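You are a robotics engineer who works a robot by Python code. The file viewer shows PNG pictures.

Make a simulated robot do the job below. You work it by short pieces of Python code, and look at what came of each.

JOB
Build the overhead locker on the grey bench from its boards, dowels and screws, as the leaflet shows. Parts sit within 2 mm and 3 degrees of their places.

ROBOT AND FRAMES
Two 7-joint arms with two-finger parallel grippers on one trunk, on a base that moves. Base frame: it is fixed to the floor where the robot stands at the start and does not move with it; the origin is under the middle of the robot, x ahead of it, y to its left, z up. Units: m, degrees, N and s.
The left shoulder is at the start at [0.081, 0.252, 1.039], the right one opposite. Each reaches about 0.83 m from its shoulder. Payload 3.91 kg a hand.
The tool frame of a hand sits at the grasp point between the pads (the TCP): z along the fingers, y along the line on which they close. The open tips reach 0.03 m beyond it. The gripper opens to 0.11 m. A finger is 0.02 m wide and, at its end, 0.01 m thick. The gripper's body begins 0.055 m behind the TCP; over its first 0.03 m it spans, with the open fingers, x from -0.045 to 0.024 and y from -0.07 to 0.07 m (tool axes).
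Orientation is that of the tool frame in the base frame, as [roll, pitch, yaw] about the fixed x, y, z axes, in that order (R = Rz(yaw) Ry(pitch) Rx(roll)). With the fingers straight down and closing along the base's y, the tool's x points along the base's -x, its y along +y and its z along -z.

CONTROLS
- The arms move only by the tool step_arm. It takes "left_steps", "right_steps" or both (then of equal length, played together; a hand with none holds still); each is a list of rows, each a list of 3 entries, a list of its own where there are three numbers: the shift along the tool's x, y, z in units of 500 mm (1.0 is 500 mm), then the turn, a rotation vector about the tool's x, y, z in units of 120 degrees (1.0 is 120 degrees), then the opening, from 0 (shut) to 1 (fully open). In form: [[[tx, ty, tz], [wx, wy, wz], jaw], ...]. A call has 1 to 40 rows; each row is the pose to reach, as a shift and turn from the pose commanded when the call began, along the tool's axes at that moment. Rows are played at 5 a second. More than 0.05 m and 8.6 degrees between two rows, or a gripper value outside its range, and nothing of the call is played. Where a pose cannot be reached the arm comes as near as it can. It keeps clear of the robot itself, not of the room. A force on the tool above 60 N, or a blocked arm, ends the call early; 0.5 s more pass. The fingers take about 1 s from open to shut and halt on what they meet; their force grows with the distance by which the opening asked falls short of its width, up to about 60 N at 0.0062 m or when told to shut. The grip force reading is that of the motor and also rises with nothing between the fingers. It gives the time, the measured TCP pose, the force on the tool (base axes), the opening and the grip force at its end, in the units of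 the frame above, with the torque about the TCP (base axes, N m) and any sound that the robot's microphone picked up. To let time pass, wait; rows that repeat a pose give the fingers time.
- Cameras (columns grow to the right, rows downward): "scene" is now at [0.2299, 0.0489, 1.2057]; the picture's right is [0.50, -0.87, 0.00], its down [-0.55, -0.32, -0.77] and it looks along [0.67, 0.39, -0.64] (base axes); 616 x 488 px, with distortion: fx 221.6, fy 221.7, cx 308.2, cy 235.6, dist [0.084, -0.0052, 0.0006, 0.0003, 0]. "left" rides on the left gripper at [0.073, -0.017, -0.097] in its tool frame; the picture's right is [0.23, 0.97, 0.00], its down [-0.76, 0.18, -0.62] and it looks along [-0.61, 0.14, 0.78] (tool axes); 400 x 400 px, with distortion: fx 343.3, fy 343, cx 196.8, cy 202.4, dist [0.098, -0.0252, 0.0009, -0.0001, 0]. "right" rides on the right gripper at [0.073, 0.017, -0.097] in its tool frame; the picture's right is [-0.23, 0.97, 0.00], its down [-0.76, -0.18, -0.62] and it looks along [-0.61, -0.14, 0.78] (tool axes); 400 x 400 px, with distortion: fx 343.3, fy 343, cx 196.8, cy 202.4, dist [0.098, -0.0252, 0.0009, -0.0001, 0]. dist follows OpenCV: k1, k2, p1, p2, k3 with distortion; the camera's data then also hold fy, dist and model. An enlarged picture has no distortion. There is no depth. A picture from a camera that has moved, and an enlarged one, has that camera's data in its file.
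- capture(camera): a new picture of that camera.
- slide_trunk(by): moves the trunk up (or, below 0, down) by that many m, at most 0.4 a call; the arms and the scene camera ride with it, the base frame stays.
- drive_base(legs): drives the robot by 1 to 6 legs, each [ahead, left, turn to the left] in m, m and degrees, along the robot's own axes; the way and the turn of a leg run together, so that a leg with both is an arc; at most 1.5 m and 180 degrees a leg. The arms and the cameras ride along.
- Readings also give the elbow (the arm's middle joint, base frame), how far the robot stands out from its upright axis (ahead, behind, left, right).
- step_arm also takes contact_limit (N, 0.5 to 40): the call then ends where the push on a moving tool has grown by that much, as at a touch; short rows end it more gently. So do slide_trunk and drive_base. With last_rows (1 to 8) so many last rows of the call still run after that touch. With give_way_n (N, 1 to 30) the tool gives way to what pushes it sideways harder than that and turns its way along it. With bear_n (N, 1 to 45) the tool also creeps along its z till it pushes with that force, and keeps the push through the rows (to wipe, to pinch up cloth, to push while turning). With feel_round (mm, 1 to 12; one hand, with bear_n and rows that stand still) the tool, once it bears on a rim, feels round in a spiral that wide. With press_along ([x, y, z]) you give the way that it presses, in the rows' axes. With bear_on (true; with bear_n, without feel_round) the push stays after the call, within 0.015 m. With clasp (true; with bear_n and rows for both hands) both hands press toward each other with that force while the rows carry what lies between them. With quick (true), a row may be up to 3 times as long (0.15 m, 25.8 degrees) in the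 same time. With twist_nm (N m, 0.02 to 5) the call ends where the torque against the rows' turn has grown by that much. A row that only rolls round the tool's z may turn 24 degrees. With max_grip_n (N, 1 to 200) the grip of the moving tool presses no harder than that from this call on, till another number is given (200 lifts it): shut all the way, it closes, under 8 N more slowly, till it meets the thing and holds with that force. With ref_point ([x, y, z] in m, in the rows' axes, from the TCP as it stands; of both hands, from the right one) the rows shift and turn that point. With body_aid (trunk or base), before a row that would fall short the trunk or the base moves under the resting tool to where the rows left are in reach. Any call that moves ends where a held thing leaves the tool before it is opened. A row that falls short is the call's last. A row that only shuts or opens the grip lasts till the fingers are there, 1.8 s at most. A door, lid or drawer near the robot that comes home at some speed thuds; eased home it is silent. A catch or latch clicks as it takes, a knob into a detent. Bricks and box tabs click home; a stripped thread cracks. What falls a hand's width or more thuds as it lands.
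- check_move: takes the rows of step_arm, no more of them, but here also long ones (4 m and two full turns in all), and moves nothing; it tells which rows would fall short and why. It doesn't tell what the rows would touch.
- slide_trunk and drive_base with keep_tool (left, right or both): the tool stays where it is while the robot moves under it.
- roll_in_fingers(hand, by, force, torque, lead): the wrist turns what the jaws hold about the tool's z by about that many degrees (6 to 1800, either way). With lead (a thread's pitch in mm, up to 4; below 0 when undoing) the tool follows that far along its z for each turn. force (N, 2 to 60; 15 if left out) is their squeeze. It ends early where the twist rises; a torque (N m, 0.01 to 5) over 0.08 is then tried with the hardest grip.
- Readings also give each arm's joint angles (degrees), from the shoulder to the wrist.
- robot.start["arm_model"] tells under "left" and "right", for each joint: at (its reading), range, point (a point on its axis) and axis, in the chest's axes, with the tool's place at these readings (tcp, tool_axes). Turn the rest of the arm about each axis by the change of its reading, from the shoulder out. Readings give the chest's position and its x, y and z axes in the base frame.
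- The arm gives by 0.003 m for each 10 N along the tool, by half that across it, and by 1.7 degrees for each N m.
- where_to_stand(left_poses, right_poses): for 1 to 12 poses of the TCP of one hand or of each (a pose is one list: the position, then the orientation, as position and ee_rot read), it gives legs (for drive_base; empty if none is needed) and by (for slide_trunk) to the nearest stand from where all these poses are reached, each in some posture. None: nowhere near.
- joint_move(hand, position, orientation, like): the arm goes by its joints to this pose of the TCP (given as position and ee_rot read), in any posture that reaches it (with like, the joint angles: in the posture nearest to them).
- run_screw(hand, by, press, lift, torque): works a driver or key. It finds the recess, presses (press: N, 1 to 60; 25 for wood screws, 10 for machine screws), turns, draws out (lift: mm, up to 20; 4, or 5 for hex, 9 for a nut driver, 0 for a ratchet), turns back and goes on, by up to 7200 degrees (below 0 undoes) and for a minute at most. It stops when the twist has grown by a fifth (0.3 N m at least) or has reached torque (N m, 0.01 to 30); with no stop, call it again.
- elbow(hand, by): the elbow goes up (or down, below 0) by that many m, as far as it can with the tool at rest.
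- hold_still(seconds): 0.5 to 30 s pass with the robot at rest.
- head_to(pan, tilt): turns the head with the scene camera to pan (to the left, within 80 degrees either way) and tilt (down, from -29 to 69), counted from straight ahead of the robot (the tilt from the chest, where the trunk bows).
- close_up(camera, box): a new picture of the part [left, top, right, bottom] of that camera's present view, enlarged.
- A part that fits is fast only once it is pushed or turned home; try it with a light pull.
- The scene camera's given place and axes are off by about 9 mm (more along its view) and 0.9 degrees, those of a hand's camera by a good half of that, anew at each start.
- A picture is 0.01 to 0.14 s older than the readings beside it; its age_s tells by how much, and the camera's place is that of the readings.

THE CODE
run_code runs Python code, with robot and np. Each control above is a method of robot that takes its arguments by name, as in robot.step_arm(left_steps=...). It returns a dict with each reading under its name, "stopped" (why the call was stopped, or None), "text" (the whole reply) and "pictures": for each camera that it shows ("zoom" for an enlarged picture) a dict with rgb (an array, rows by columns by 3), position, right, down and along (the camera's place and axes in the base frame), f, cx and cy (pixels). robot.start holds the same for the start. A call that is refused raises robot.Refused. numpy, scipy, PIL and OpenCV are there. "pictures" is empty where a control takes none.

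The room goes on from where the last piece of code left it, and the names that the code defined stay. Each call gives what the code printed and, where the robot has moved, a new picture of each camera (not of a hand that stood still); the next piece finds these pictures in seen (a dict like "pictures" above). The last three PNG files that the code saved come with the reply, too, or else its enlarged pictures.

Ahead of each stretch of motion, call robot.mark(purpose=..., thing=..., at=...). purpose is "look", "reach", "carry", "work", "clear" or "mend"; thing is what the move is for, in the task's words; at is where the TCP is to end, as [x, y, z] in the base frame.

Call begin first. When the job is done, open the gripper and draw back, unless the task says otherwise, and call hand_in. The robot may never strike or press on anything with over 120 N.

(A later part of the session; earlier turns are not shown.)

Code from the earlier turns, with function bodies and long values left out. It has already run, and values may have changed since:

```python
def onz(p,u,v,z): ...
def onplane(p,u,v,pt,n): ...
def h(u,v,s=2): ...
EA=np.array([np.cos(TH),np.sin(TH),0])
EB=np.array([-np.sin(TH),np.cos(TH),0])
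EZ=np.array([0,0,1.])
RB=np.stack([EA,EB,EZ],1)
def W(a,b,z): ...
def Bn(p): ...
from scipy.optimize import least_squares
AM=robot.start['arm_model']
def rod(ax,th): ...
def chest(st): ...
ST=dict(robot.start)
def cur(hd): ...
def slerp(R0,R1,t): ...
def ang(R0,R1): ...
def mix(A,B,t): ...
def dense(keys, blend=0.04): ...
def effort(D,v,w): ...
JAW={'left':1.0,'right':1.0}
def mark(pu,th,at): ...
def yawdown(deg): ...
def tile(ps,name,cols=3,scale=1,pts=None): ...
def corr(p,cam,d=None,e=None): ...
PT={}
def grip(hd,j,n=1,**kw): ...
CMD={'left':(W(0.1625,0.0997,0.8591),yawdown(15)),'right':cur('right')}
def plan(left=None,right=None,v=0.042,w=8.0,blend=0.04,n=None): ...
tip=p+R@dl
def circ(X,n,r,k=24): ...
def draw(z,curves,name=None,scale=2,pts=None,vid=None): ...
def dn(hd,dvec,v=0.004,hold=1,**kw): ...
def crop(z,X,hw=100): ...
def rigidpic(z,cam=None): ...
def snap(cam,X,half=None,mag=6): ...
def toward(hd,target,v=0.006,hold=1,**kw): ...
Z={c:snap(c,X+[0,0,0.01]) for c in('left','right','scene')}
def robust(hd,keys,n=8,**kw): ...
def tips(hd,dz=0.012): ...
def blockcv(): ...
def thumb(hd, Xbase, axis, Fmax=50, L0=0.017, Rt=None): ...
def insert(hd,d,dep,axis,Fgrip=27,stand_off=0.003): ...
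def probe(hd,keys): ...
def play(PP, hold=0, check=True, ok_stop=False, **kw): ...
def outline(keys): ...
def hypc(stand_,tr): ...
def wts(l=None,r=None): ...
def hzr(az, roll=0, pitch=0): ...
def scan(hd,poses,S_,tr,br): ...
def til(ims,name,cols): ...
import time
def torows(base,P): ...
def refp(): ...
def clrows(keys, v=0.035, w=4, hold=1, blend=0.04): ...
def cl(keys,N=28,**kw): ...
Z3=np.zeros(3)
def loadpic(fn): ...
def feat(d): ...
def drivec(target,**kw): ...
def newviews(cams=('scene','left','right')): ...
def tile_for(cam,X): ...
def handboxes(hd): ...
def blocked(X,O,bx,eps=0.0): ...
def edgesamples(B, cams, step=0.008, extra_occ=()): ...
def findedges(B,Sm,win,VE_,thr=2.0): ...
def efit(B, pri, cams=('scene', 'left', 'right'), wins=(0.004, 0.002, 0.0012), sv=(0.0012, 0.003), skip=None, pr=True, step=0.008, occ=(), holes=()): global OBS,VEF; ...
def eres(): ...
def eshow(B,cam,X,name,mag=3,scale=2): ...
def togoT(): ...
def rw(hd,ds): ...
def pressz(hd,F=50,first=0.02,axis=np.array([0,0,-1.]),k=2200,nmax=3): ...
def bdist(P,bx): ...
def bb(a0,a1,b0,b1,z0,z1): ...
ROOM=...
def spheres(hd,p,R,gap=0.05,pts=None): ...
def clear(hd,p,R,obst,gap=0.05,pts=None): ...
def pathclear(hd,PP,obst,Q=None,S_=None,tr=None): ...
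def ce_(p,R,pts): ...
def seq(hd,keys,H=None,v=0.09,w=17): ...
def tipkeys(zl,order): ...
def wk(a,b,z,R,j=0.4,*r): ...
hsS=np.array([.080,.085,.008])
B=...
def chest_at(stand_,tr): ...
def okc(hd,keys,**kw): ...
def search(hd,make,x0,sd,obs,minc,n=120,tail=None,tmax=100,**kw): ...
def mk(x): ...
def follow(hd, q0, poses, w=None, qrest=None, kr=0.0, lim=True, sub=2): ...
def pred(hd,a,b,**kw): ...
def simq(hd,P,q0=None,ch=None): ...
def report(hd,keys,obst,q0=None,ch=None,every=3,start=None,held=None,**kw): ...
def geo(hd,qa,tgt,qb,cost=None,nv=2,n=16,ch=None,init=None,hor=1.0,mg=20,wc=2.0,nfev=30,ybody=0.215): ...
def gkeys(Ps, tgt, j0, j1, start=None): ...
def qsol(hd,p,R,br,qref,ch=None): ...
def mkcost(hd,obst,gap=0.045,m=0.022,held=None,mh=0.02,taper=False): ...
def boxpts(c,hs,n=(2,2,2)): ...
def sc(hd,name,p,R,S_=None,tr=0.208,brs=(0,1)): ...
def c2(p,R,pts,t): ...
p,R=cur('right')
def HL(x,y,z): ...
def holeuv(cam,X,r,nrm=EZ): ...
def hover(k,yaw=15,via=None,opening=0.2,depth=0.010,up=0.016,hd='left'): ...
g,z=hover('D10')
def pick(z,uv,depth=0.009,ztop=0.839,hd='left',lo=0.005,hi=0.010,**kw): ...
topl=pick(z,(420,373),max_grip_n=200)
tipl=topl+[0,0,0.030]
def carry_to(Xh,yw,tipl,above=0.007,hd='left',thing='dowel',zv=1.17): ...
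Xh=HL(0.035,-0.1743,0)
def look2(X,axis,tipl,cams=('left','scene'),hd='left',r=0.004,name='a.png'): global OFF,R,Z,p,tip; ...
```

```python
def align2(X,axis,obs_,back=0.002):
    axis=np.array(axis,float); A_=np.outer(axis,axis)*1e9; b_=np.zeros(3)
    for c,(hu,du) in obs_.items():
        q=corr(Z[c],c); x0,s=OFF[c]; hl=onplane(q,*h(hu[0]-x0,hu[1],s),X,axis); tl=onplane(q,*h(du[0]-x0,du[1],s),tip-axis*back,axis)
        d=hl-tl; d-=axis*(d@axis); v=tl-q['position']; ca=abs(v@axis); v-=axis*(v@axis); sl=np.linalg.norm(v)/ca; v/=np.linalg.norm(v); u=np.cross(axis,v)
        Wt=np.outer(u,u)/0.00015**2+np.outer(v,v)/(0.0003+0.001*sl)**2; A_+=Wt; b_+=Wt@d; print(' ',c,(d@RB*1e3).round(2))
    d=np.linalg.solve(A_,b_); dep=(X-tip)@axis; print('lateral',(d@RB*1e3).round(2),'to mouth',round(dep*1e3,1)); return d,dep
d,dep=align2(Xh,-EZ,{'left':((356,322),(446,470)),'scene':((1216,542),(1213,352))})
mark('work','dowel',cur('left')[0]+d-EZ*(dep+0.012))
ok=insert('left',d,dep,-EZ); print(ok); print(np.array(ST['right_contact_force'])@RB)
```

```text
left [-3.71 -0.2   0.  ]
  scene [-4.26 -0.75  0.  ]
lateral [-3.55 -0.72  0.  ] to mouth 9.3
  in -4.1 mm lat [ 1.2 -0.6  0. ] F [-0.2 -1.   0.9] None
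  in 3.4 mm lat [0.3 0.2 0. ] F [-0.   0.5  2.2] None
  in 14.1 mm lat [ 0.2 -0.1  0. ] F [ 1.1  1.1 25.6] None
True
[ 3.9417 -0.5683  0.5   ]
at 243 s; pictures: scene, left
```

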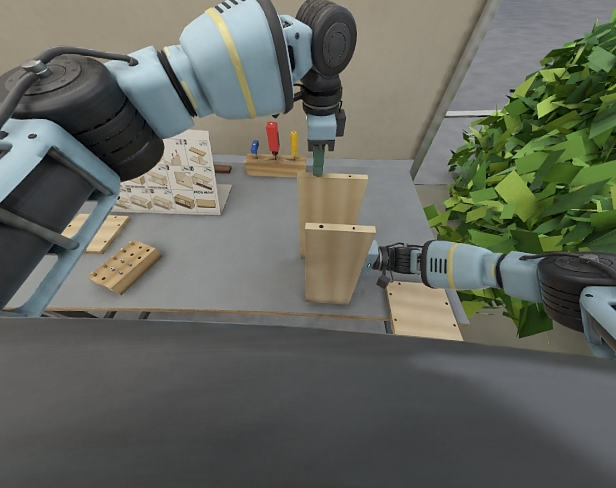

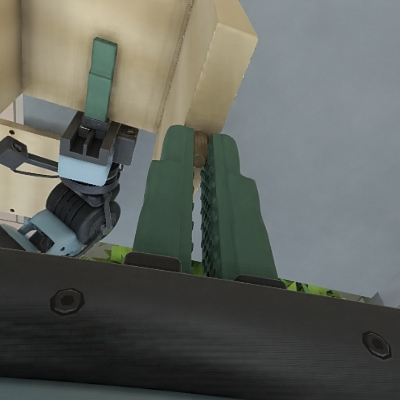

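```python
def finish(hd,tipl,depth_in,axis,Fmax=50):
    axis=np.array(axis,float); p,R=cur(hd); Xb=p+R@tipl-axis*depth_in; L0=0.030-depth_in
    F=-np.array(ST[hd+'_contact_force'])@axis
    o=dn(hd,-axis*(F-1)/2200,v=0.008,hold=0); assert abs(np.array(o[hd+'_contact_force'])@axis)<9
    o=grip(hd,0.14); assert not o['stopped']
    Rt=CMD[hd][1]; err=cur(hd)[0]-CMD[hd][0]; err-=axis*(err@axis); up_=Xb-axis*(L0+0.006)-Rt[:,2]*0.03-err*0.7
    o=play(plan(**{hd:[(up_,Rt,0.14)]},v=0.012),check=False,hold=0)
    print('tips over dowel by',round(((Xb-axis*L0)-(cur(hd)[0]+cur(hd)[1][:,2]*0.03))@axis*1e3,1))
    o=grip(hd,0); assert o[hd+'_finger_gap']<0.002
    o=thumb(hd,Xb-err*0.7,axis,Fmax,L0); return Xb
Xb=finish('left',tipl,0.0141,-EZ); print(np.array(ST['right_contact_force'])@RB)
newviews(('scene','left')); tile([draw(crop(snap('scene',Xb),Xb,70),[circ(Xb,EZ,.004)],None,5),draw(snap('left',Xb),[circ(Xb,EZ,.004)],None,1.75)],'a.png',2)
```

```text
t 243.2 stopped: None
left B [ 0.1944 -0.4376  1.1635] rpyB [179.6   0.   95.1] F [ 1.4 -0.4  2. ] T [-0.04 -0.13  0.02] gap 0.0058 gf 60.0 q [107.2, 6.8, -85.7, 66.7, 95.4, -98.2, -24.2] elb [ 0.021 -0.186  1.308]
left joints allow a turn about the tool's z of: [140.0, -200.0]|stops so far: 1, the hardest at 118 N
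 err mm [ 2.1 -0.7  2.4] deg [ 0.04 -0.4   0.1 ]
t 244.4 stopped: None
left B [ 0.1934 -0.4361  1.1633] rpyB [179.6   0.   95.1] F [-1.1 -0.6 -0.6] T [-0.01 -0.   -0.01] gap 0.0149 gf 0.1 q [107.0, 7.0, -85.7, 67.2, 95.3, -98.0, -23.9] elb [ 0.019 -0.185  1.306]
left joints allow a turn about the tool's z of: [140.0, -200.0]|stops so far: 1, the hardest at 118 N
t 245.5 stopped: None
left B [ 0.1952 -0.4346  1.1809] rpyB [179.6   0.1  95.1] F [-0.1 -0.  -0.4] T [-0.03 -0.   -0.02] gap 0.0149 gf 0.0 q [108.3, 6.5, -84.7, 65.5, 96.0, -99.7, -24.8] elb [ 0.016 -0.189  1.316]
left joints allow a turn about the tool's z of: [140.0, -200.0]|stops so far: 1, the hardest at 118 N
 err mm [1.3 1.1 1.9] deg [-0.06 -0.41  0.1 ]
tips over dowel by 7.9
t 246.8 stopped: None
left B [ 0.1957 -0.4346  1.1805] rpyB [179.6   0.1  95.1] F [0.2 0.1 0.3] T [ 0.03  0.   -0.03] gap 0.0 gf 46.0 q [108.3, 6.4, -84.7, 65.3, 95.9, -99.7, -24.9] elb [ 0.017 -0.192  1.316]
left joints allow a turn about the tool's z of: [140.0, -200.0]|stops so far: 1, the hardest at 118 N
  out 15.2 F [ 1.5  1.2 30.2] gap 0.0 None
  out 11.0 F [-1.4  2.6 41.2] gap 0.0 None
  out 8.5 F [ 0.4  2.9 46.1] gap 0.0 None
  out 8.4 F [-0.9  2.6 48.7] gap 0.0 None
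[ 6.621  -0.3204 -2.    ]
at 251 s; pictures: scene, left, a.png
```

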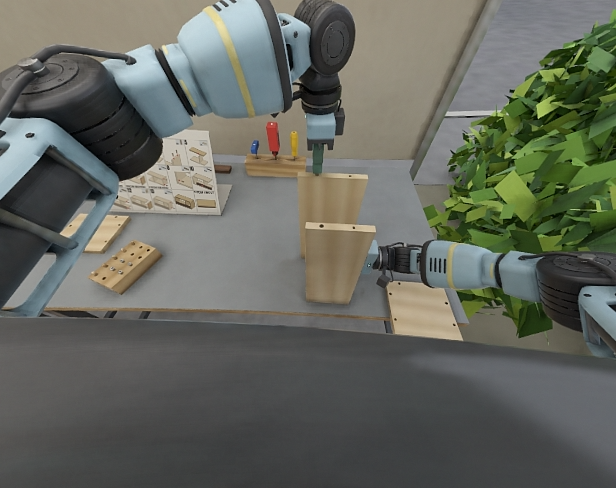

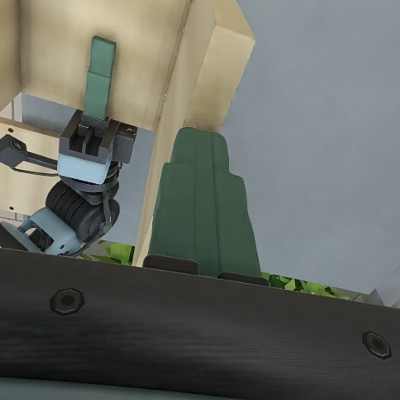

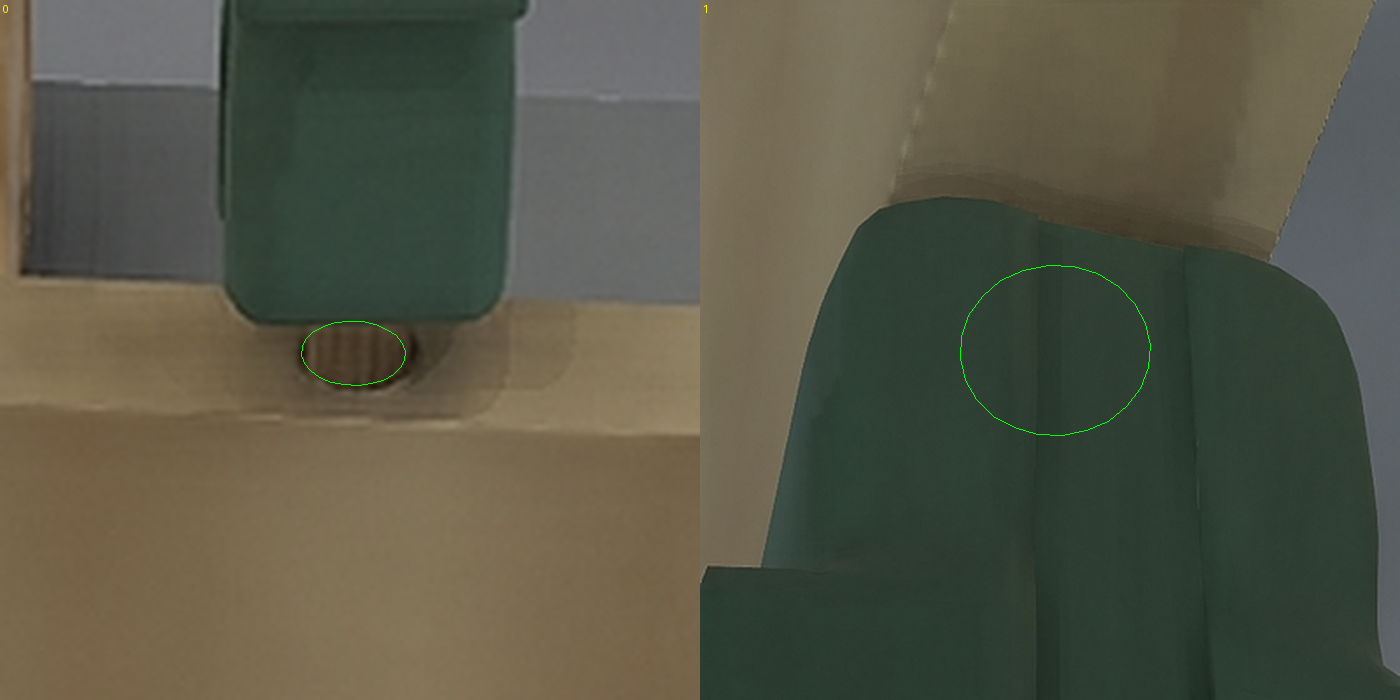

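```python
def leave(hd='left'):
    p,R=CMD[hd]; return [(p+[0,0,0.06],R,0,0.02),(W(0.14,-0.15,1.18),slerp(R,yawdown(15),0.45),0,0.1)]
def hover(k,yaw=15,via=None,opening=0.2,depth=0.010,up=0.016,hd='left'):
    X=PT[k]; g=X+[0,0,0.030-depth]; R=yawdown(yaw)
    mark('reach','dowel' if k[0]=='D' else 'screw',g)
    keys=(via or [])+[(g+[0,0,0.06],R,opening,0.035),(g+[0,0,up],R,opening)]
    PP=plan(**{hd:keys}); loaded=np.linalg.norm(ST[hd+'_contact_force'])>12
    if loaded: assert all(abs(r[2]-JAW[hd])<0.005 for r in PP[hd][:6])
    o=play(PP,hold=1,**({'loaded_ok':True} if loaded else {})); newviews((hd,))
    z=rigidpic(snap(hd,X,mag=3),hd); draw(z,[circ(X,EZ,0.003),circ(X-[0,0,.002],EZ,0.004)]+tips(hd,0),'a.png',2); return g,z
g,z=hover('D00',via=leave())
newviews(('scene',)); Xh=HL(0.035,-0.1743,0); draw(crop(snap('scene',Xh),Xh,70),[circ(Xh,EZ,.004),circ(Xh+[0,0,.0095],EZ,.003)],'b.png',5);
```

```text
t 256.1 stopped: None
left B [0.068  0.1992 0.877 ] rpyB [-179.9    0.2 -164.7] F [-0.2  0.7 -0.1] T [0.02 0.02 0.  ] gap 0.0222 gf 0.0 q [76.0, 72.3, -96.9, 61.5, 97.8, -62.2, 3.1] elb [-0.191  0.114  1.208]
left joints allow a turn about the tool's z of: [170.0, -170.0]|stops so far: 1, the hardest at 118 N
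 err mm [-1.2  0.6  2.3] deg [-0.04 -0.22  0.3 ]
at 257 s; pictures: scene, left, a.png, b.png
```

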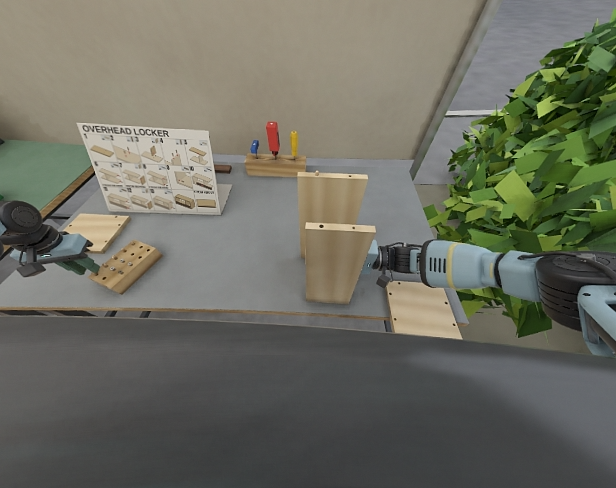

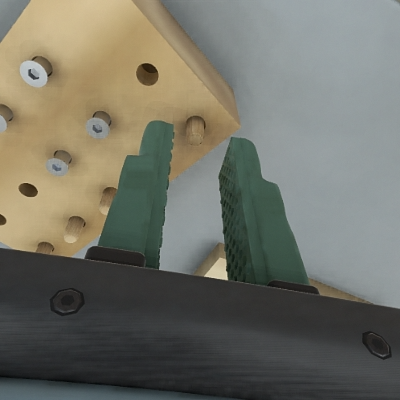

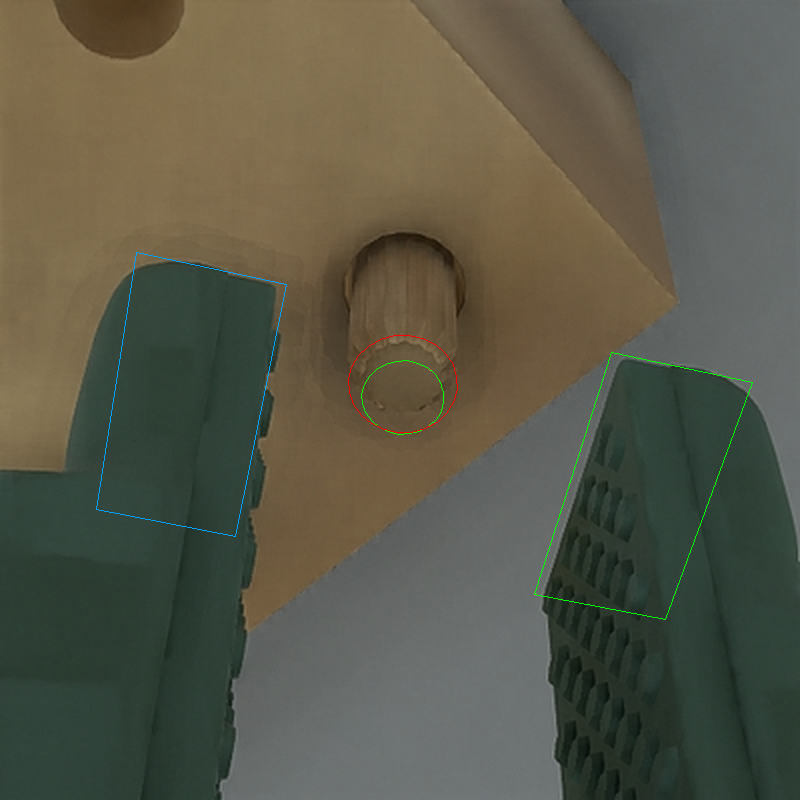

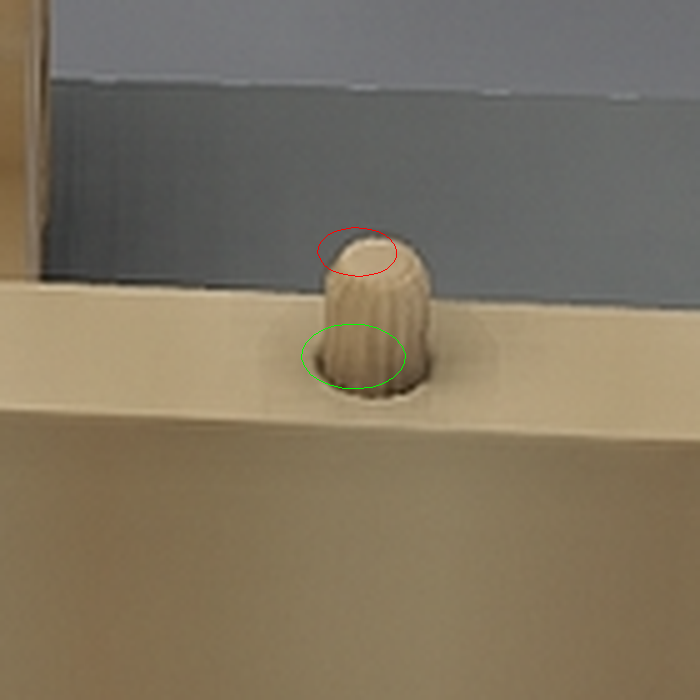

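```python
topl=pick(z,(403,377)); tipl=topl+[0,0,0.030]
Xh=HL(0.02,-0.1743,0.154)+RB@np.array([-0.0012,-0.001,0])
def carry_to(Xh,yw,tipl,above=0.007,hd='left',thing='dowel',zv=1.17):
    R=yawdown(yw); tg=Xh+[0,0,above]-R@tipl; p=CMD[hd][0]
    ks=[(p+[0,0,0.06],CMD[hd][1],0,0.03),(W(0.5*(Bn(tg)[0]+0.09),-0.12,zv),slerp(CMD[hd][1],R,0.55),0,0.1),(tg+[0,0,0.03]+EB*0.07,R,0,0.04),(tg+[0,0,0.012],R,0,0.01),(tg,R,0)]
    mark('carry',thing,tg); return play(plan(**{hd:ks}),hold=2)
o=carry_to(Xh,-85,tipl)
look2(Xh,-EZ,tipl)
```

```text
top at [0.0676 0.1976 0.839 ]
t 258.2 stopped: None
left B [0.0691 0.1961 0.861 ] rpyB [-179.9    0.2 -164.7] F [-0.4 -0.9  0.1] T [ 0.02 -0.02  0.01] gap 0.0222 gf 0.0 q [74.0, 70.8, -96.8, 59.7, 98.6, -60.5, 2.6] elb [-0.188  0.107  1.196]
left joints allow a turn about the tool's z of: [170.0, -170.0]|stops so far: 1, the hardest at 118 N
 err mm [ 0.3 -0.9  3.3] deg [-0.04 -0.22  0.3 ]
   left over [-1.5  1.5 -1. ]
t 258.9 stopped: None
left B [0.0691 0.1961 0.861 ] rpyB [-179.9    0.2 -164.7] F [-0.3 -0.8 -0.2] T [-0.01  0.01  0.03] gap 0.0059 gf 59.7 q [74.0, 70.8, -96.8, 59.7, 98.6, -60.5, 2.6] elb [-0.188  0.107  1.196]
left joints allow a turn about the tool's z of: [170.0, -170.0]|stops so far: 1, the hardest at 118 N
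top in tool [0.0012 0.     0.022 ]
t 264.4 stopped: None
left B [ 0.0411 -0.4503  1.1873] rpyB [-179.9   -0.2   95.1] F [ 0.  -0.1 -0.2] T [-0.02  0.01 -0.01] gap 0.0058 gf 59.9 q [111.0, 13.5, -82.7, 101.3, 104.1, -97.5, 4.8] elb [ 0.01  -0.149  1.33 ]
left joints allow a turn about the tool's z of: [170.0, -190.0]|stops so far: 1, the hardest at 118 N
 err mm [1.1 1.  1.1] deg [0.19 0.12 0.1 ]
at 266 s; pictures: scene, left, a.png
```

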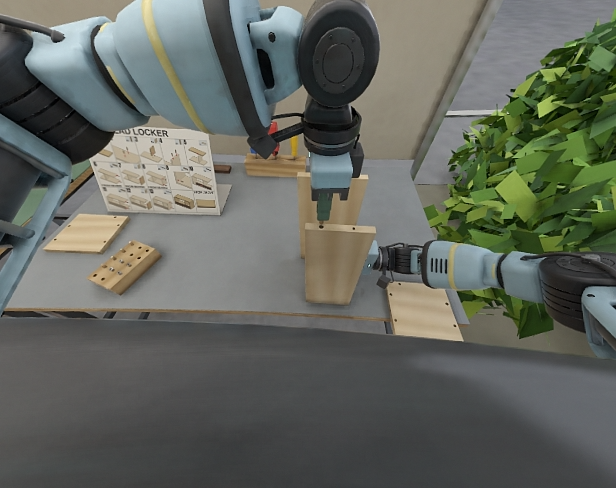

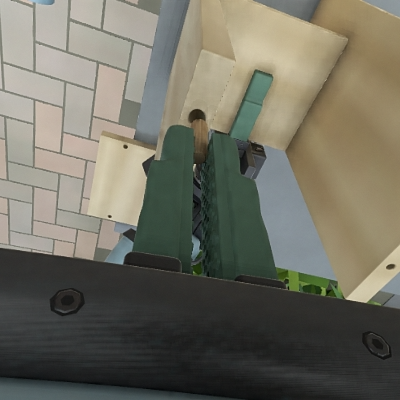

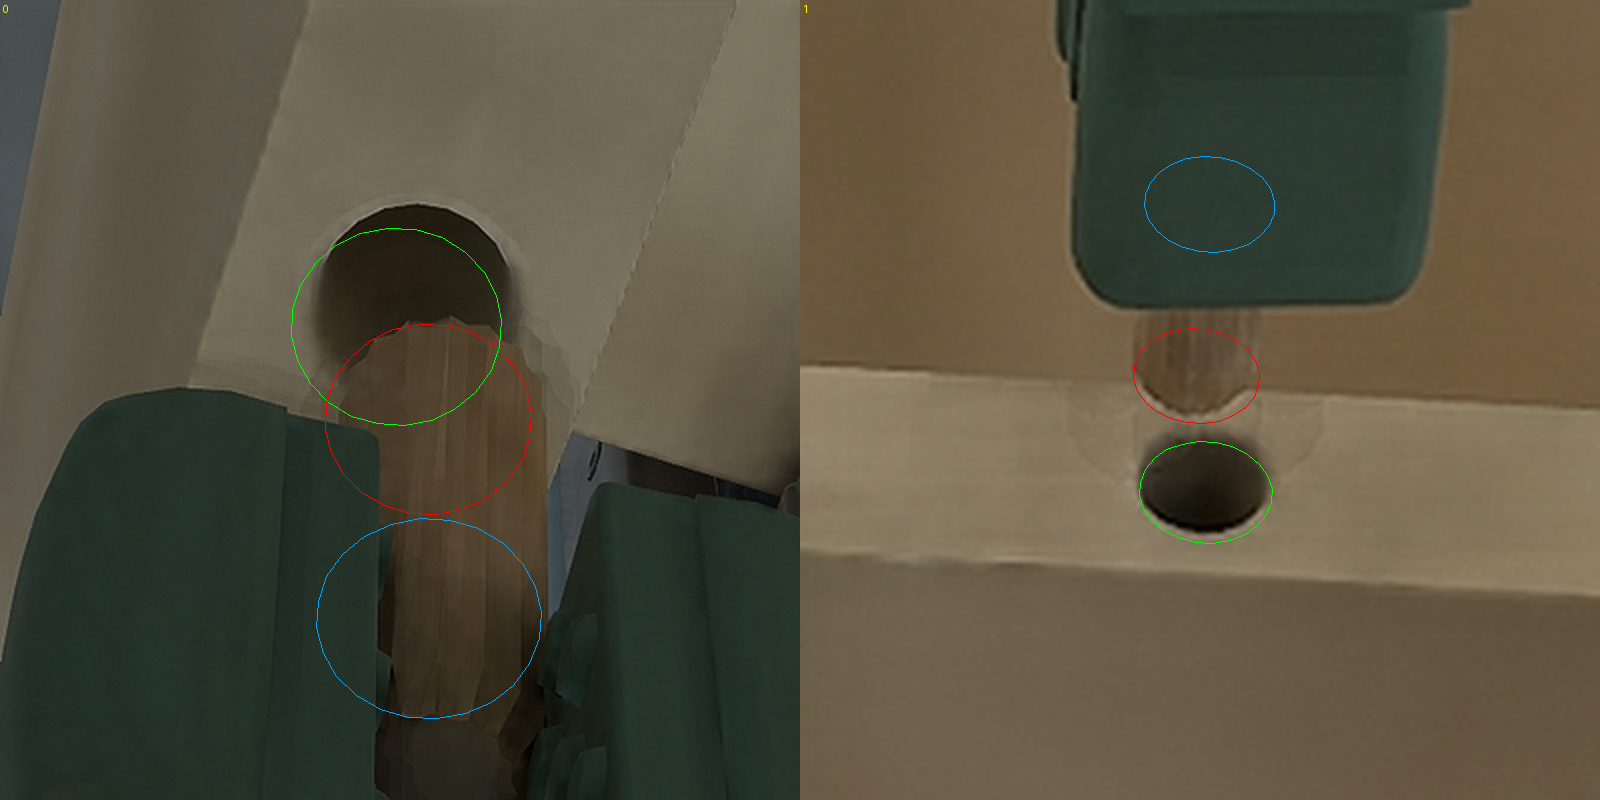

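```python
d,dep=align2(Xh,-EZ,{'left':((417,298),(442,412)),'scene':((1204,484),(1196,370))})
mark('work','dowel',cur('left')[0]+d-EZ*(dep+0.012))
p00=cur('left')[0].copy()
ok=insert('left',d,dep,-EZ); din=(p00[2]-cur('left')[0][2])-dep; print(ok,din); print(np.array(ST['right_contact_force'])@RB)
assert ok and din>0.010
Xb=finish('left',tipl,din,-EZ); print(np.array(ST['right_contact_force'])@RB)
```

```text
left [-0.98 -0.15  0.  ]
  scene [-0.83 -1.05  0.  ]
lateral [-0.7  -1.02  0.  ] to mouth 8.1
  in -3.5 mm lat [ 1.3 -1.2  0. ] F [ 0.4  1.1 -0.1] None
  in 3.6 mm lat [ 0.3 -0.8  0. ] F [ 0.6 -0.3  2.6] None
  in 13.9 mm lat [ 0.5 -0.4  0. ] F [ 0.8 -2.2 22.3] None
True 0.013880821044345737
[ 1.2012 -0.3964  2.    ]
t 270.8 stopped: None
left B [ 0.0411 -0.4512  1.1648] rpyB [180.    0.   95.2] F [-1.8 -1.  -0.6] T [-0.09 -0.07  0.02] gap 0.0058 gf 60.0 q [108.8, 13.8, -84.0, 102.9, 101.6, -95.9, 5.5] elb [ 0.014 -0.146  1.317]
left joints allow a turn about the tool's z of: [170.0, -190.0]|stops so far: 1, the hardest at 118 N
 err mm [ 2.2 -0.4  2.3] deg [-0.   0.   0.2]
t 271.4 stopped: None
left B [ 0.0393 -0.4516  1.1638] rpyB [179.9  -0.   95.2] F [-0.1  0.4  0. ] T [-0.01 -0.01  0.03] gap 0.0147 gf 0.1 q [108.8, 13.9, -83.9, 103.0, 101.7, -96.0, 5.5] elb [ 0.01  -0.145  1.316]
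left joints allow a turn about the tool's z of: [170.0, -190.0]|stops so far: 1, the hardest at 118 N
t 272.3 stopped: None
left B [ 0.0425 -0.4511  1.1811] rpyB [-180.     0.    95.1] F [-0.9 -0.8  0.1] T [-0.02  0.02  0.  ] gap 0.0147 gf 0.1 q [110.1, 13.7, -82.6, 101.6, 103.2, -97.5, 4.8] elb [ 0.012 -0.146  1.323]
left joints allow a turn about the tool's z of: [170.0, -190.0]|stops so far: 1, the hardest at 118 N
 err mm [ 1.6 -0.9  1.8] deg [ 0.  -0.   0.1]
tips over dowel by 7.8
t 273.2 stopped: None
left B [ 0.0424 -0.4509  1.1814] rpyB [-180.     0.    95.1] F [0.7 0.3 0.6] T [-0.04  0.    0.05] gap 0.0 gf 46.0 q [110.1, 13.7, -82.6, 101.6, 103.2, -97.5, 4.8] elb [ 0.012 -0.146  1.323]
left joints allow a turn about the tool's z of: [170.0, -190.0]|stops so far: 1, the hardest at 118 N
  out 13.8 F [-3.7 -0.3 31. ] gap 0.0 None
  out 10.4 F [-1.9  0.7 43.3] gap 0.0 None
  out 8.9 F [-0.7  1.4 47.6] gap 0.0 None
[ 2.8396  0.1284 -0.4   ]
at 277 s; pictures: scene, left
```

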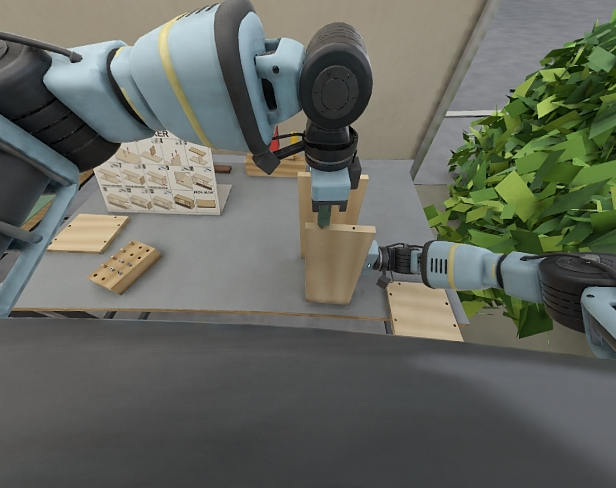

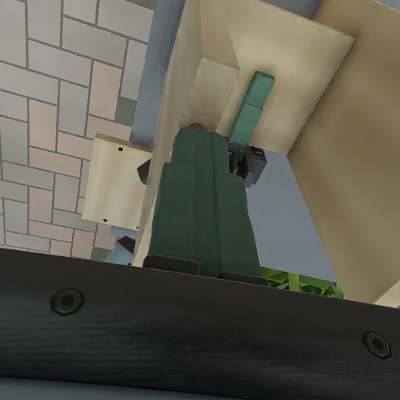

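```python
z0=cur('left')[0][2]; o=dn('left',[0,0,-0.0022],v=0.004,hold=1); print('sank',round((z0-cur('left')[0][2])*1e3,1))
assert not o['stopped']
p,R=CMD['left']; wl=W(0.115,-0.315,1.205)
mark('clear','dowel',wl)
PP=plan(left=[(p+[0,0,0.06],R,0,0.02),(p+[0,0,0.065]+EB*0.06,R,0,0.02),(wl,yawdown(-90),0.7)],v=0.03); print([round(r[2],2) for r in PP['left']])
assert all(r[2]<0.005 for r in PP['left'][:4])
o=play(PP,loaded_ok=True)
newviews(); B['H']=efit({'H':B['H']},{'H':([.002,.002,.0006],.3)})['H']
tile([draw(crop(snap('scene',X),X,70),[circ(X,EZ,.004),circ(X+[0,0,.0095],EZ,.003)],None,5) for X in(HL(0.035,-0.1743,0),HL(0.02,-0.1743,0.154))],'b.png',2)
```

```text
t 277.2 stopped: None
left B [ 0.0421 -0.4532  1.1661] rpyB [179.4   0.5  95. ] F [-2.  -1.9 51.3] T [ 0.18  0.08 -0.15] gap 0.0 gf 45.9 q [109.1, 13.8, -84.2, 102.6, 101.3, -95.3, 5.0] elb [ 0.012 -0.147  1.316]
left joints allow a turn about the tool's z of: [170.0, -170.0]|stops so far: 1, the hardest at 118 N
 err mm [ 1.2 -3.  24.8] deg [-0.45 -0.64  0.  ]
sank 0.0
[np.float64(0.0), np.float64(0.0), np.float64(0.0), np.float64(0.0), np.float64(0.02), np.float64(0.17), np.float64(0.36), np.float64(0.55), np.float64(0.66), np.float64(0.7)]
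t 279.8 stopped: None
left B [ 0.1147 -0.315   1.2076] rpyB [179.8   0.   90.4] F [-0.3 -0.1  0. ] T [-0.02  0.03 -0.02] gap 0.0765 gf 0.0 q [109.9, 31.6, -80.1, 98.4, 101.9, -103.8, -20.5] elb [-0.018 -0.046  1.32 ]
left joints allow a turn about the tool's z of: [150.0, -200.0]|stops so far: 1, the hardest at 118 N
 err mm [-0.3 -0.   2.6] deg [ 0.  -0.2  0.4]
H moved [ 0.1 -1.7  0.4] [-0.01 -0.03 -0.58] -> [ 0.1952 -0.4707  0.9532] [-90.01   0.02  89.49] sd [0.8  0.83 0.48]
n {'scene': 246, 'left': 145, 'right': 28} med res mm 0.138 grow -0.19 {'scene': ([-0.4, -0.5, 0.1], [-0.02, 0.0, 0.16]), 'left': ([0.6, 0.7, -0.0], [-0.04, 0.06, 0.01]), 'right': ([-0.3, 0.5, -1.7], [-0.03, 0.02, 0.04])}
at 282 s; pictures: scene, left, b.png
```

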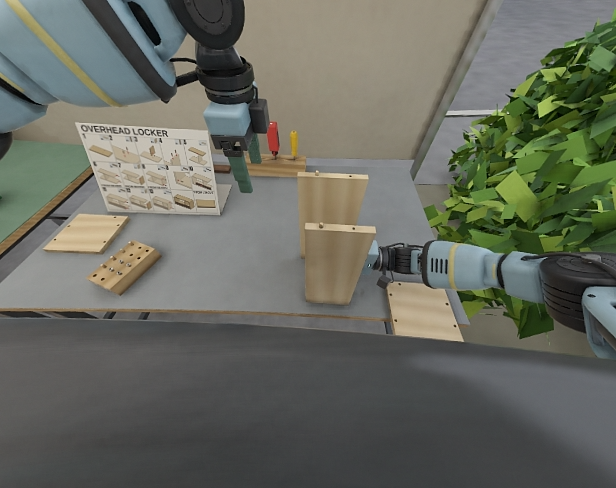

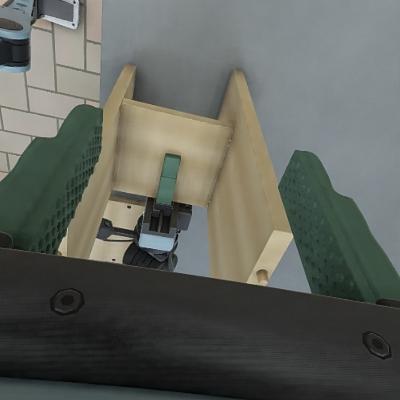

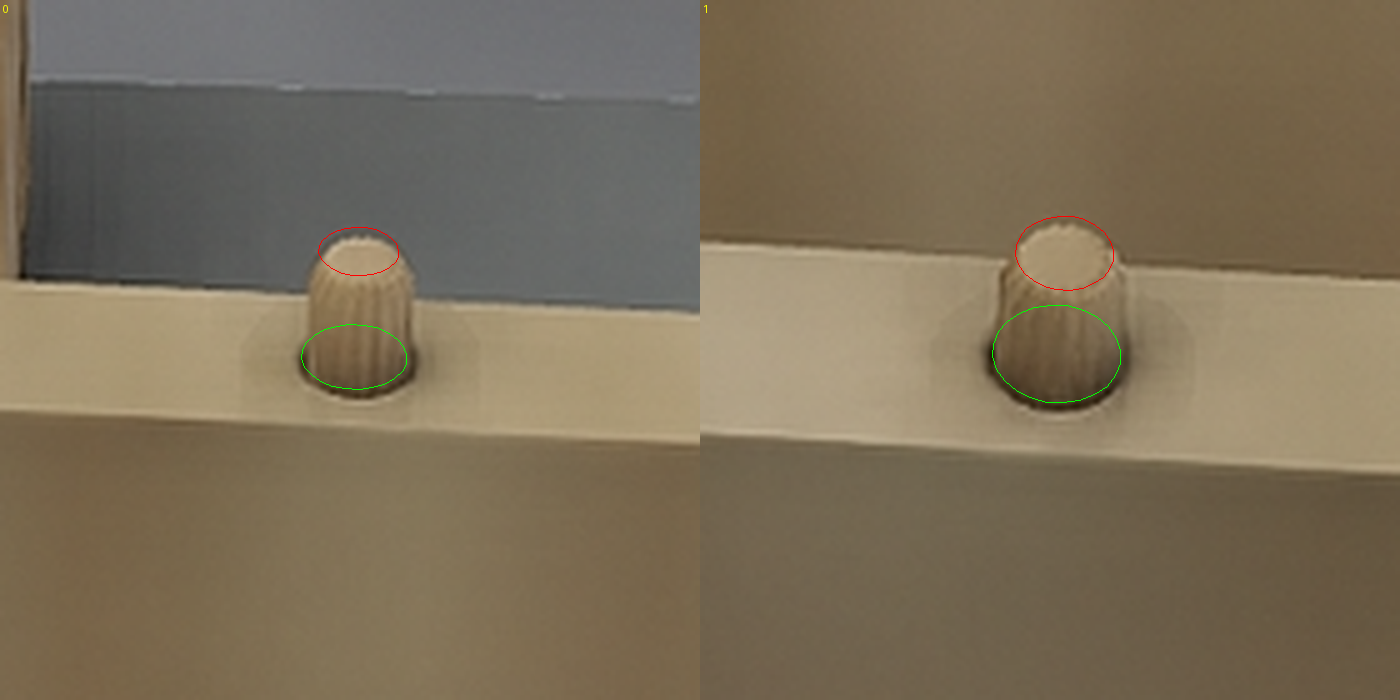

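```python
B['S']=efit({'S':B['S']},{'S':([.002,.002,.0005],[.05,.05,.5])},cams=('scene',),occ=[(W(-0.2,-0.6,1.1),RB,np.array([.06,.4,.2]))])['S']
cS,RS_,_=B['S']; RS_=RB@rod(EZ,np.arctan2(RS_[:,0]@EB,RS_[:,0]@EA)); cS[2]=0.787; yS=np.degrees(np.arctan2(RS_[:,0]@EB,RS_[:,0]@EA))
Hst=(HL(0,-0.005,0.077),B['H'][1],np.array([.08,.18,.085]))
ob3={'H':Hst,'r':(cS,RS_,hsS),'bench':ROOM['bench'],'hedge':ROOM['hedge']}
p,R=CMD['right']; back=(p-R[:,2]*0.092+[0,0,0.004],R)
Qb,_,_=simq('right',plan(right=[back+(0.36,)])['right']); qa=Qb[-1]; print(qa.round())
Re=hzr(yS,-90); ge=cS+RS_@[-0.080+0.014,0,0]; pre=(ge-Re[:,2]*0.060,Re)
Q,Ps,c=geo('right',qa,pre,qsol('right',*pre,1,qa),mkcost('right',ob3,0.045,0.03,taper=True)); print(c)
keys=[back+(0.36,0.02)]+gkeys(Ps,pre,0.36,0.42,back); report('right',keys,ob3,every=4); print(robust('right',keys+[(ge,Re,0.42)],n=4))
qe=simq('right',plan(right=keys+[(ge,Re,0.42)])['right'])[0][-1]
RSd=np.array([[1,0,0],[0,0,1],[0,-1,0.]])   # side in the assembly's axes
RF=B['H'][1]@RSd; cF=HL(0,-0.1743-0.008,0.077)
Rf=RF@RS_.T@Re; gf=cF+RF@RS_.T@(ge-cS); heldS=(cS+boxpts(Z3,hsS,(4,4,2))@RS_.T-ge)@Re; print(Bn(gf),ang(Rf,hzr(90,90)))
st=(ge+[0,0,0.03]-EA*0.005,Re); q1=qsol('right',*st,1,qe); tg=(gf+[0,0,0.035],Rf)
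ob4={k:v for k,v in ob3.items() if k!='r'}; ob4['left']=(CMD['left'][0]+[0,0,0.1],RB,np.array([.075,.055,.135])); ob4['torso']=bb(-0.5,-0.16,-0.60,-0.28,0.95,1.45)
def c4(p,R,pts,t): return mkcost('right',{k:v for k,v in ob4.items() if k!='torso'},0.016,0.025,heldS,0.03,taper=True)(p,R,pts,t)+[max(0,0.03-bdist(p+heldS@R.T,ob4['torso']).min())*60]
Q2,Ps2,c_=geo('right',q1,tg,qsol('right',*tg,1,np.array([83,52,-85,103,-4,39,-8])),c4,n=20); print(c_)
report('right',gkeys(Ps2,tg,0,0,st),ob4,q0=q1,start=st+(0,),held=heldS,every=3);
```

```text
S moved [0. 0. 0.] [0. 0. 0.] -> [ 0.0343 -0.7519  0.787 ] [-0.05 -0.01 -0.27] sd [2.  2.  0.5]
n {'scene': 0} med res mm nan grow 0.0 {'scene': ([0.0, 0.0, 0.0], [0.0, 0.0, 0.0])}
[  74.   38. -117.   68.   22.   66.  128.]
0.32833197321088636
   0 [72, 31, -114, 69, 25, 57, 126] elb [-0.05, -0.85, 1.11] tcp [0.12, -0.51, 0.9] 
   4 [73, 45, -118, 79, 27, 58, 133] elb [-0.09, -0.92, 1.13] tcp [0.09, -0.61, 0.9] 
   8 [70, 59, -121, 100, 39, 44, 141] elb [-0.15, -0.97, 1.15] tcp [0.02, -0.63, 0.89] 
   12 [61, 68, -124, 113, 54, 38, 144] elb [-0.2, -1.0, 1.15] tcp [-0.07, -0.66, 0.86] 
   16 [37, 62, -122, 97, 73, 56, 125] elb [-0.24, -0.98, 1.09] tcp [-0.16, -0.72, 0.75] 
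   20 [24, 56, -113, 90, 84, 74, 93] elb [-0.27, -0.96, 1.05] tcp [-0.15, -0.74, 0.73] 
   24 [21, 53, -105, 94, 94, 87, 61] elb [-0.27, -0.95, 1.03] tcp [-0.11, -0.75, 0.77] 
   27 [21, 51, -102, 96, 97, 93, 46] elb [-0.27, -0.94, 1.03] tcp [-0.09, -0.75, 0.79] 
rows 28 margin 22.0 maxstep 8.0 maxerr 0.0 {'H': (-0.071, 0), 'r': (0.021, 26), 'bench': (0.045, 5), 'hedge': (0.026, 3)}
4
[ 0.1176 -0.5359  1.1355] 0.507251318667457
5.775478718678327
   0 [26, 55, -98, 103, 100, 87, 42] elb [-0.25, -0.96, 1.05] tcp [-0.03, -0.75, 0.82] 
   3 [33, 59, -96, 108, 89, 91, 34] elb [-0.23, -0.97, 1.08] tcp [0.01, -0.75, 0.93] 
   6 [42, 64, -92, 111, 76, 91, 28] elb [-0.22, -0.99, 1.11] tcp [0.04, -0.75, 1.04] 
   9 [50, 67, -88, 114, 63, 91, 24] elb [-0.21, -1.0, 1.14] tcp [0.04, -0.74, 1.14] 
   12 [58, 71, -83, 116, 50, 91, 20] elb [-0.21, -1.01, 1.17] tcp [0.01, -0.73, 1.21] 
   15 [66, 74, -78, 117, 37, 90, 20] elb [-0.21, -1.01, 1.2] tcp [-0.02, -0.72, 1.27] 
   18 [74, 76, -74, 117, 22, 88, 22] elb [-0.21, -1.02, 1.22] tcp [-0.05, -0.71, 1.29] 
   21 [83, 77, -70, 115, 6, 85, 28] elb [-0.21, -1.02, 1.24] tcp [-0.05, -0.7, 1.29] 
   24 [91, 77, -67, 112, -12, 82, 38] elb [-0.21, -1.02, 1.25] tcp [-0.02, -0.7, 1.29] 
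   27 [100, 76, -66, 108, -31, 77, 52] elb [-0.2, -1.02, 1.27] tcp [0.04, -0.72, 1.31] 
   30 [108, 73, -66, 102, -51, 73, 67] elb [-0.19, -1.01, 1.29] tcp [0.11, -0.75, 1.35] 
   33 [116, 70, -67, 96, -70, 67, 83] elb [-0.18, -1.0, 1.31] tcp [0.16, -0.79, 1.42] 
   36 [123, 65, -68, 89, -90, 62, 99] elb [-0.16, -0.99, 1.34] tcp [0.21, -0.84, 1.5] 
   39 [130, 59, -67, 80, -109, 54, 115] elb [-0.15, -0.97, 1.37] tcp [0.22, -0.89, 1.61] 
   42 [134, 48, -65, 65, -129, 41, 128] elb [-0.12, -0.93, 1.41] tcp [0.22, -0.89, 1.73] 
   45 [127, 45, -68, 67, -122, 35, 121] elb [-0.09, -0.92, 1.39] tcp [0.29, -0.82, 1.66] 
   48 [120, 46, -71, 73, -110, 34, 111] elb [-0.08, -0.92, 1.35] tcp [0.33, -0.76, 1.56] 
   51 [111, 47, -73, 79, -96, 33, 97] elb [-0.07, -0.92, 1.32] tcp [0.34, -0.71, 1.44] 
   54 [100, 48, -71, 86, -79, 34, 78] elb [-0.07, -0.93, 1.27] tcp [0.31, -0.65, 1.34] 
   57 [84, 49, -64, 94, -62, 36, 54] elb [-0.08, -0.93, 1.21] tcp [0.25, -0.59, 1.24] 
   60 [62, 47, -51, 104, -43, 42, 27] elb [-0.1, -0.93, 1.13] tcp [0.15, -0.55, 1.19] 
   62 [57, 46, -49, 105, -40, 45, 21] elb [-0.11, -0.92, 1.11] tcp [0.12, -0.54, 1.17] 
rows 63 margin 24.0 maxstep 9.0 maxerr 0.0 {'H': (0.008, 62), 'bench': (0.023, 0), 'hedge': (0.003, 24), 'torso': (0.031, 0), 'held-H': (0.024, 62), 'held-bench': (0.038, 0), 'held-left': (0.02, 62), 'held-torso': (0.002, 21)}
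at 282 s; pictures: scene
```

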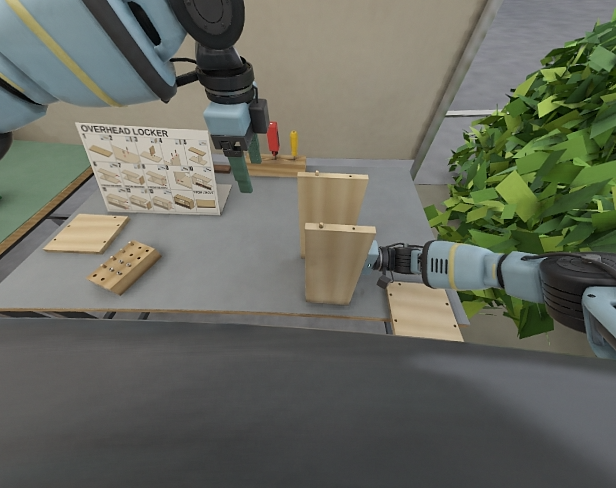

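```python
def flipkeys(x,tg):
    return [(W(x[0],x[1],x[2]),hzr(x[3],x[4],x[5]),0,0.1),(W(x[6],x[7],x[8]),hzr(x[9],x[10],x[11]),0,0.1),(W(x[12],x[13],x[14]),hzr(x[15],x[16],x[17]),0,0.06),tg+(0,)]
x0=np.array([0.04,-0.77,0.95,20,-135,0, 0.10,-0.74,1.10,55,-205,0, 0.12,-0.66,1.19,85,-260,0])
tg=(gf+[0,0,0.03],Rf)
ob5=dict(ob4); ob5.pop('torso')
report('right',flipkeys(x0,tg),ob5,q0=q1,start=st+(0,),held=heldS,every=3);
x1=np.array([0.04,-0.77,0.95,30,-125,-10, 0.08,-0.73,1.11,70,-195,-10, 0.11,-0.66,1.19,92,-255,-3])
report('right',flipkeys(x1,tg),ob5,q0=q1,start=st+(0,),held=heldS,every=3);
```

```text
0 [27, 55, -99, 103, 101, 86, 42] elb [-0.25, -0.96, 1.05] tcp [-0.03, -0.75, 0.82] 
   3 [34, 64, -100, 111, 97, 77, 25] elb [-0.24, -0.99, 1.1] tcp [-0.0, -0.76, 0.88] 
   6 [43, 74, -99, 117, 93, 63, 10] elb [-0.25, -1.01, 1.15] tcp [0.03, -0.76, 0.94] 
   9 [50, 80, -97, 119, 84, 51, 1] elb [-0.26, -1.02, 1.19] tcp [0.05, -0.76, 0.99] 
   12 [57, 83, -93, 118, 69, 41, -1] elb [-0.26, -1.03, 1.21] tcp [0.07, -0.75, 1.03] 
   15 [64, 84, -90, 117, 47, 35, 4] elb [-0.26, -1.03, 1.22] tcp [0.09, -0.74, 1.08] 
   18 [72, 81, -88, 113, 26, 36, 9] elb [-0.24, -1.03, 1.22] tcp [0.1, -0.72, 1.12] 
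   21 [78, 76, -87, 109, 11, 42, 8] elb [-0.21, -1.02, 1.22] tcp [0.11, -0.69, 1.15] 
   24 [84, 67, -85, 105, 0, 47, 2] elb [-0.16, -1.0, 1.22] tcp [0.12, -0.65, 1.18] 
   27 [83, 54, -84, 105, -5, 38, -7] elb [-0.1, -0.95, 1.2] tcp [0.12, -0.54, 1.17] 
   28 [83, 53, -84, 105, -5, 38, -7] elb [-0.1, -0.95, 1.2] tcp [0.12, -0.54, 1.17] 
rows 29 margin 29.0 maxstep 8.0 maxerr 0.0 {'H': (0.003, 28), 'bench': (0.019, 0), 'hedge': (-0.009, 23), 'held-H': (0.008, 21), 'held-bench': (0.032, 0), 'held-left': (0.02, 28)}
   0 [27, 55, -99, 103, 100, 86, 42] elb [-0.25, -0.96, 1.05] tcp [-0.03, -0.75, 0.82] 
   3 [35, 64, -101, 107, 89, 77, 35] elb [-0.24, -0.99, 1.1] tcp [0.0, -0.76, 0.88] 
   6 [44, 72, -100, 109, 76, 66, 31] elb [-0.24, -1.01, 1.15] tcp [0.03, -0.76, 0.95] 
   9 [52, 77, -98, 109, 60, 60, 28] elb [-0.24, -1.02, 1.18] tcp [0.05, -0.76, 1.0] 
   12 [60, 79, -95, 109, 44, 55, 27] elb [-0.24, -1.02, 1.2] tcp [0.07, -0.74, 1.05] 
   15 [68, 78, -91, 107, 29, 54, 26] elb [-0.23, -1.02, 1.21] tcp [0.08, -0.73, 1.1] 
   18 [74, 75, -88, 105, 17, 55, 21] elb [-0.21, -1.02, 1.21] tcp [0.09, -0.7, 1.14] 
   21 [79, 70, -85, 102, 7, 57, 12] elb [-0.18, -1.0, 1.21] tcp [0.1, -0.68, 1.17] 
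   24 [82, 61, -83, 103, -3, 50, 1] elb [-0.13, -0.98, 1.21] tcp [0.11, -0.61, 1.18] 
   27 [81, 53, -83, 105, -7, 38, -6] elb [-0.1, -0.95, 1.19] tcp [0.12, -0.54, 1.17] 
rows 28 margin 29.0 maxstep 7.0 maxerr 0.0 {'H': (0.003, 27), 'bench': (0.02, 0), 'hedge': (-0.016, 21), 'held-H': (-0.009, 20), 'held-bench': (0.033, 0), 'held-left': (0.02, 27)}
at 282 s; pictures: none, as the robot has not moved
```

```python
def tune(hd,make,x0,sd,obst,q0,start,held=None,m=0.025,mh=0.025,n=22,ch=None,nfev=12,mg=18,sing=28,ends=(1,2),gap=0.02,mm={}):
    x0=np.array(x0,float); sd=np.array(sd,float); Rg_=AM[hd]['Rg']; s=1 if hd=='left' else -1; cp,cR=ch or chest(ST)
    def res(y):
        ks=[start]+make(x0+y*sd); D=dense(ks,0.04); e=effort(D,0.042,8); ts=np.linspace(0,e[-1],n+1)[1:]; P=[]
        for t in ts:
            i=min(np.searchsorted(e,t,side='right')-1,len(D)-2); P.append(mix(D[i],D[i+1],min(1,(t-e[i])/(e[i+1]-e[i]))))
        Q,E,pts=simq(hd,P,q0,ch); r=[np.diff(np.vstack([q0,Q]),axis=0).ravel()*0.008,[e[-1]*0.02],y*0.04,E*50]
        for i,(x,pt) in enumerate(zip(P,pts)):
            f=min(1,(i+1)/(ends[0]+1),(n-1-i)/(ends[1]+1)); S_,rr=spheres(hd,x[0],x[1],gap,pt)
            for k,bx in obst.items():
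                r.append([max(0,mm.get(k,m)*f-(bdist(S_,bx)-rr).min())*40*(f>0)] if k!='torso' else [0])
                if held is not None: r.append([max(0,mh*f-bdist(x[0]+held@x[1].T,bx).min())*40*(f>0)])
            el=cR.T@(pt[3]-cp); r.append([max(0,0.23-s*el[1]-max(0,el[0]-0.15))*15])
        r.append(np.maximum(0,mg-np.minimum(Q-Rg_[:,0],Rg_[:,1]-Q))[:,[0,1,2,4,5,6]].ravel()*0.04); r.append(np.maximum(0,Q[:,3]-134)*0.08); r.append(np.maximum(0,sing-np.abs(Q[:,5]))*0.03)
        return np.concatenate([np.ravel(v) for v in r])
    sol=least_squares(res,np.zeros(len(x0)),diff_step=None,jac=lambda y:np.stack([(res(y+0.05*e_)-r0)/0.05 for r0 in[res(y)] for e_ in np.eye(len(y))],1),max_nfev=nfev)
    print('cost',round(sol.cost,3)); return x0+sol.x*sd
t0=time.time()
ob5['torso']=ob4['torso']
xf=tune('right',lambda x:flipkeys(x,tg),[0.04,-0.76,0.97,15,-140,-5, 0.09,-0.72,1.15,45,-215,-10, 0.12,-0.63,1.21,80,-262,-3],[.03,.03,.04,15,20,12]*3,ob5,q1,st+(0,),heldS,m=0.02,mh=0.03,mm={'hedge':0.012}); print(xf.round(2).reshape(3,6),time.time()-t0)
report('right',flipkeys(xf,tg),ob5,q0=q1,start=st+(0,),held=heldS,every=3);
```

```text
cost 0.147
[[   0.05   -0.76    0.96   21.18 -132.5   -18.27]
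 [   0.1    -0.73    1.14   57.09 -210.16  -22.19]
 [   0.12   -0.62    1.2    79.03 -253.14  -11.85]] 22.15116310119629
   0 [27, 55, -99, 102, 100, 87, 42] elb [-0.25, -0.96, 1.05] tcp [-0.03, -0.75, 0.82] 
   3 [33, 61, -99, 106, 92, 83, 29] elb [-0.24, -0.98, 1.08] tcp [0.0, -0.76, 0.88] 
   6 [41, 67, -98, 108, 82, 77, 17] elb [-0.23, -1.0, 1.12] tcp [0.04, -0.76, 0.95] 
   9 [48, 72, -96, 110, 73, 69, 5] elb [-0.23, -1.01, 1.15] tcp [0.06, -0.75, 1.01] 
   12 [56, 75, -92, 112, 63, 61, -4] elb [-0.23, -1.02, 1.18] tcp [0.08, -0.74, 1.07] 
   15 [64, 76, -89, 112, 51, 53, -9] elb [-0.22, -1.02, 1.19] tcp [0.1, -0.72, 1.13] 
   18 [73, 73, -86, 111, 36, 46, -11] elb [-0.2, -1.01, 1.2] tcp [0.11, -0.68, 1.17] 
   21 [82, 65, -87, 109, 19, 41, -12] elb [-0.15, -0.99, 1.21] tcp [0.12, -0.62, 1.19] 
   24 [89, 54, -93, 105, 4, 38, -14] elb [-0.1, -0.95, 1.22] tcp [0.12, -0.54, 1.17] 
   25 [89, 53, -93, 105, 3, 38, -14] elb [-0.09, -0.95, 1.22] tcp [0.12, -0.54, 1.17] 
rows 26 margin 28.0 maxstep 6.0 maxerr 0.0 {'H': (0.003, 25), 'bench': (0.02, 0), 'hedge': (0.012, 19), 'torso': (0.031, 0), 'held-H': (0.019, 25), 'held-bench': (0.033, 0), 'held-left': (0.02, 25)}
at 282 s; pictures: none, as the robot has not moved
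```

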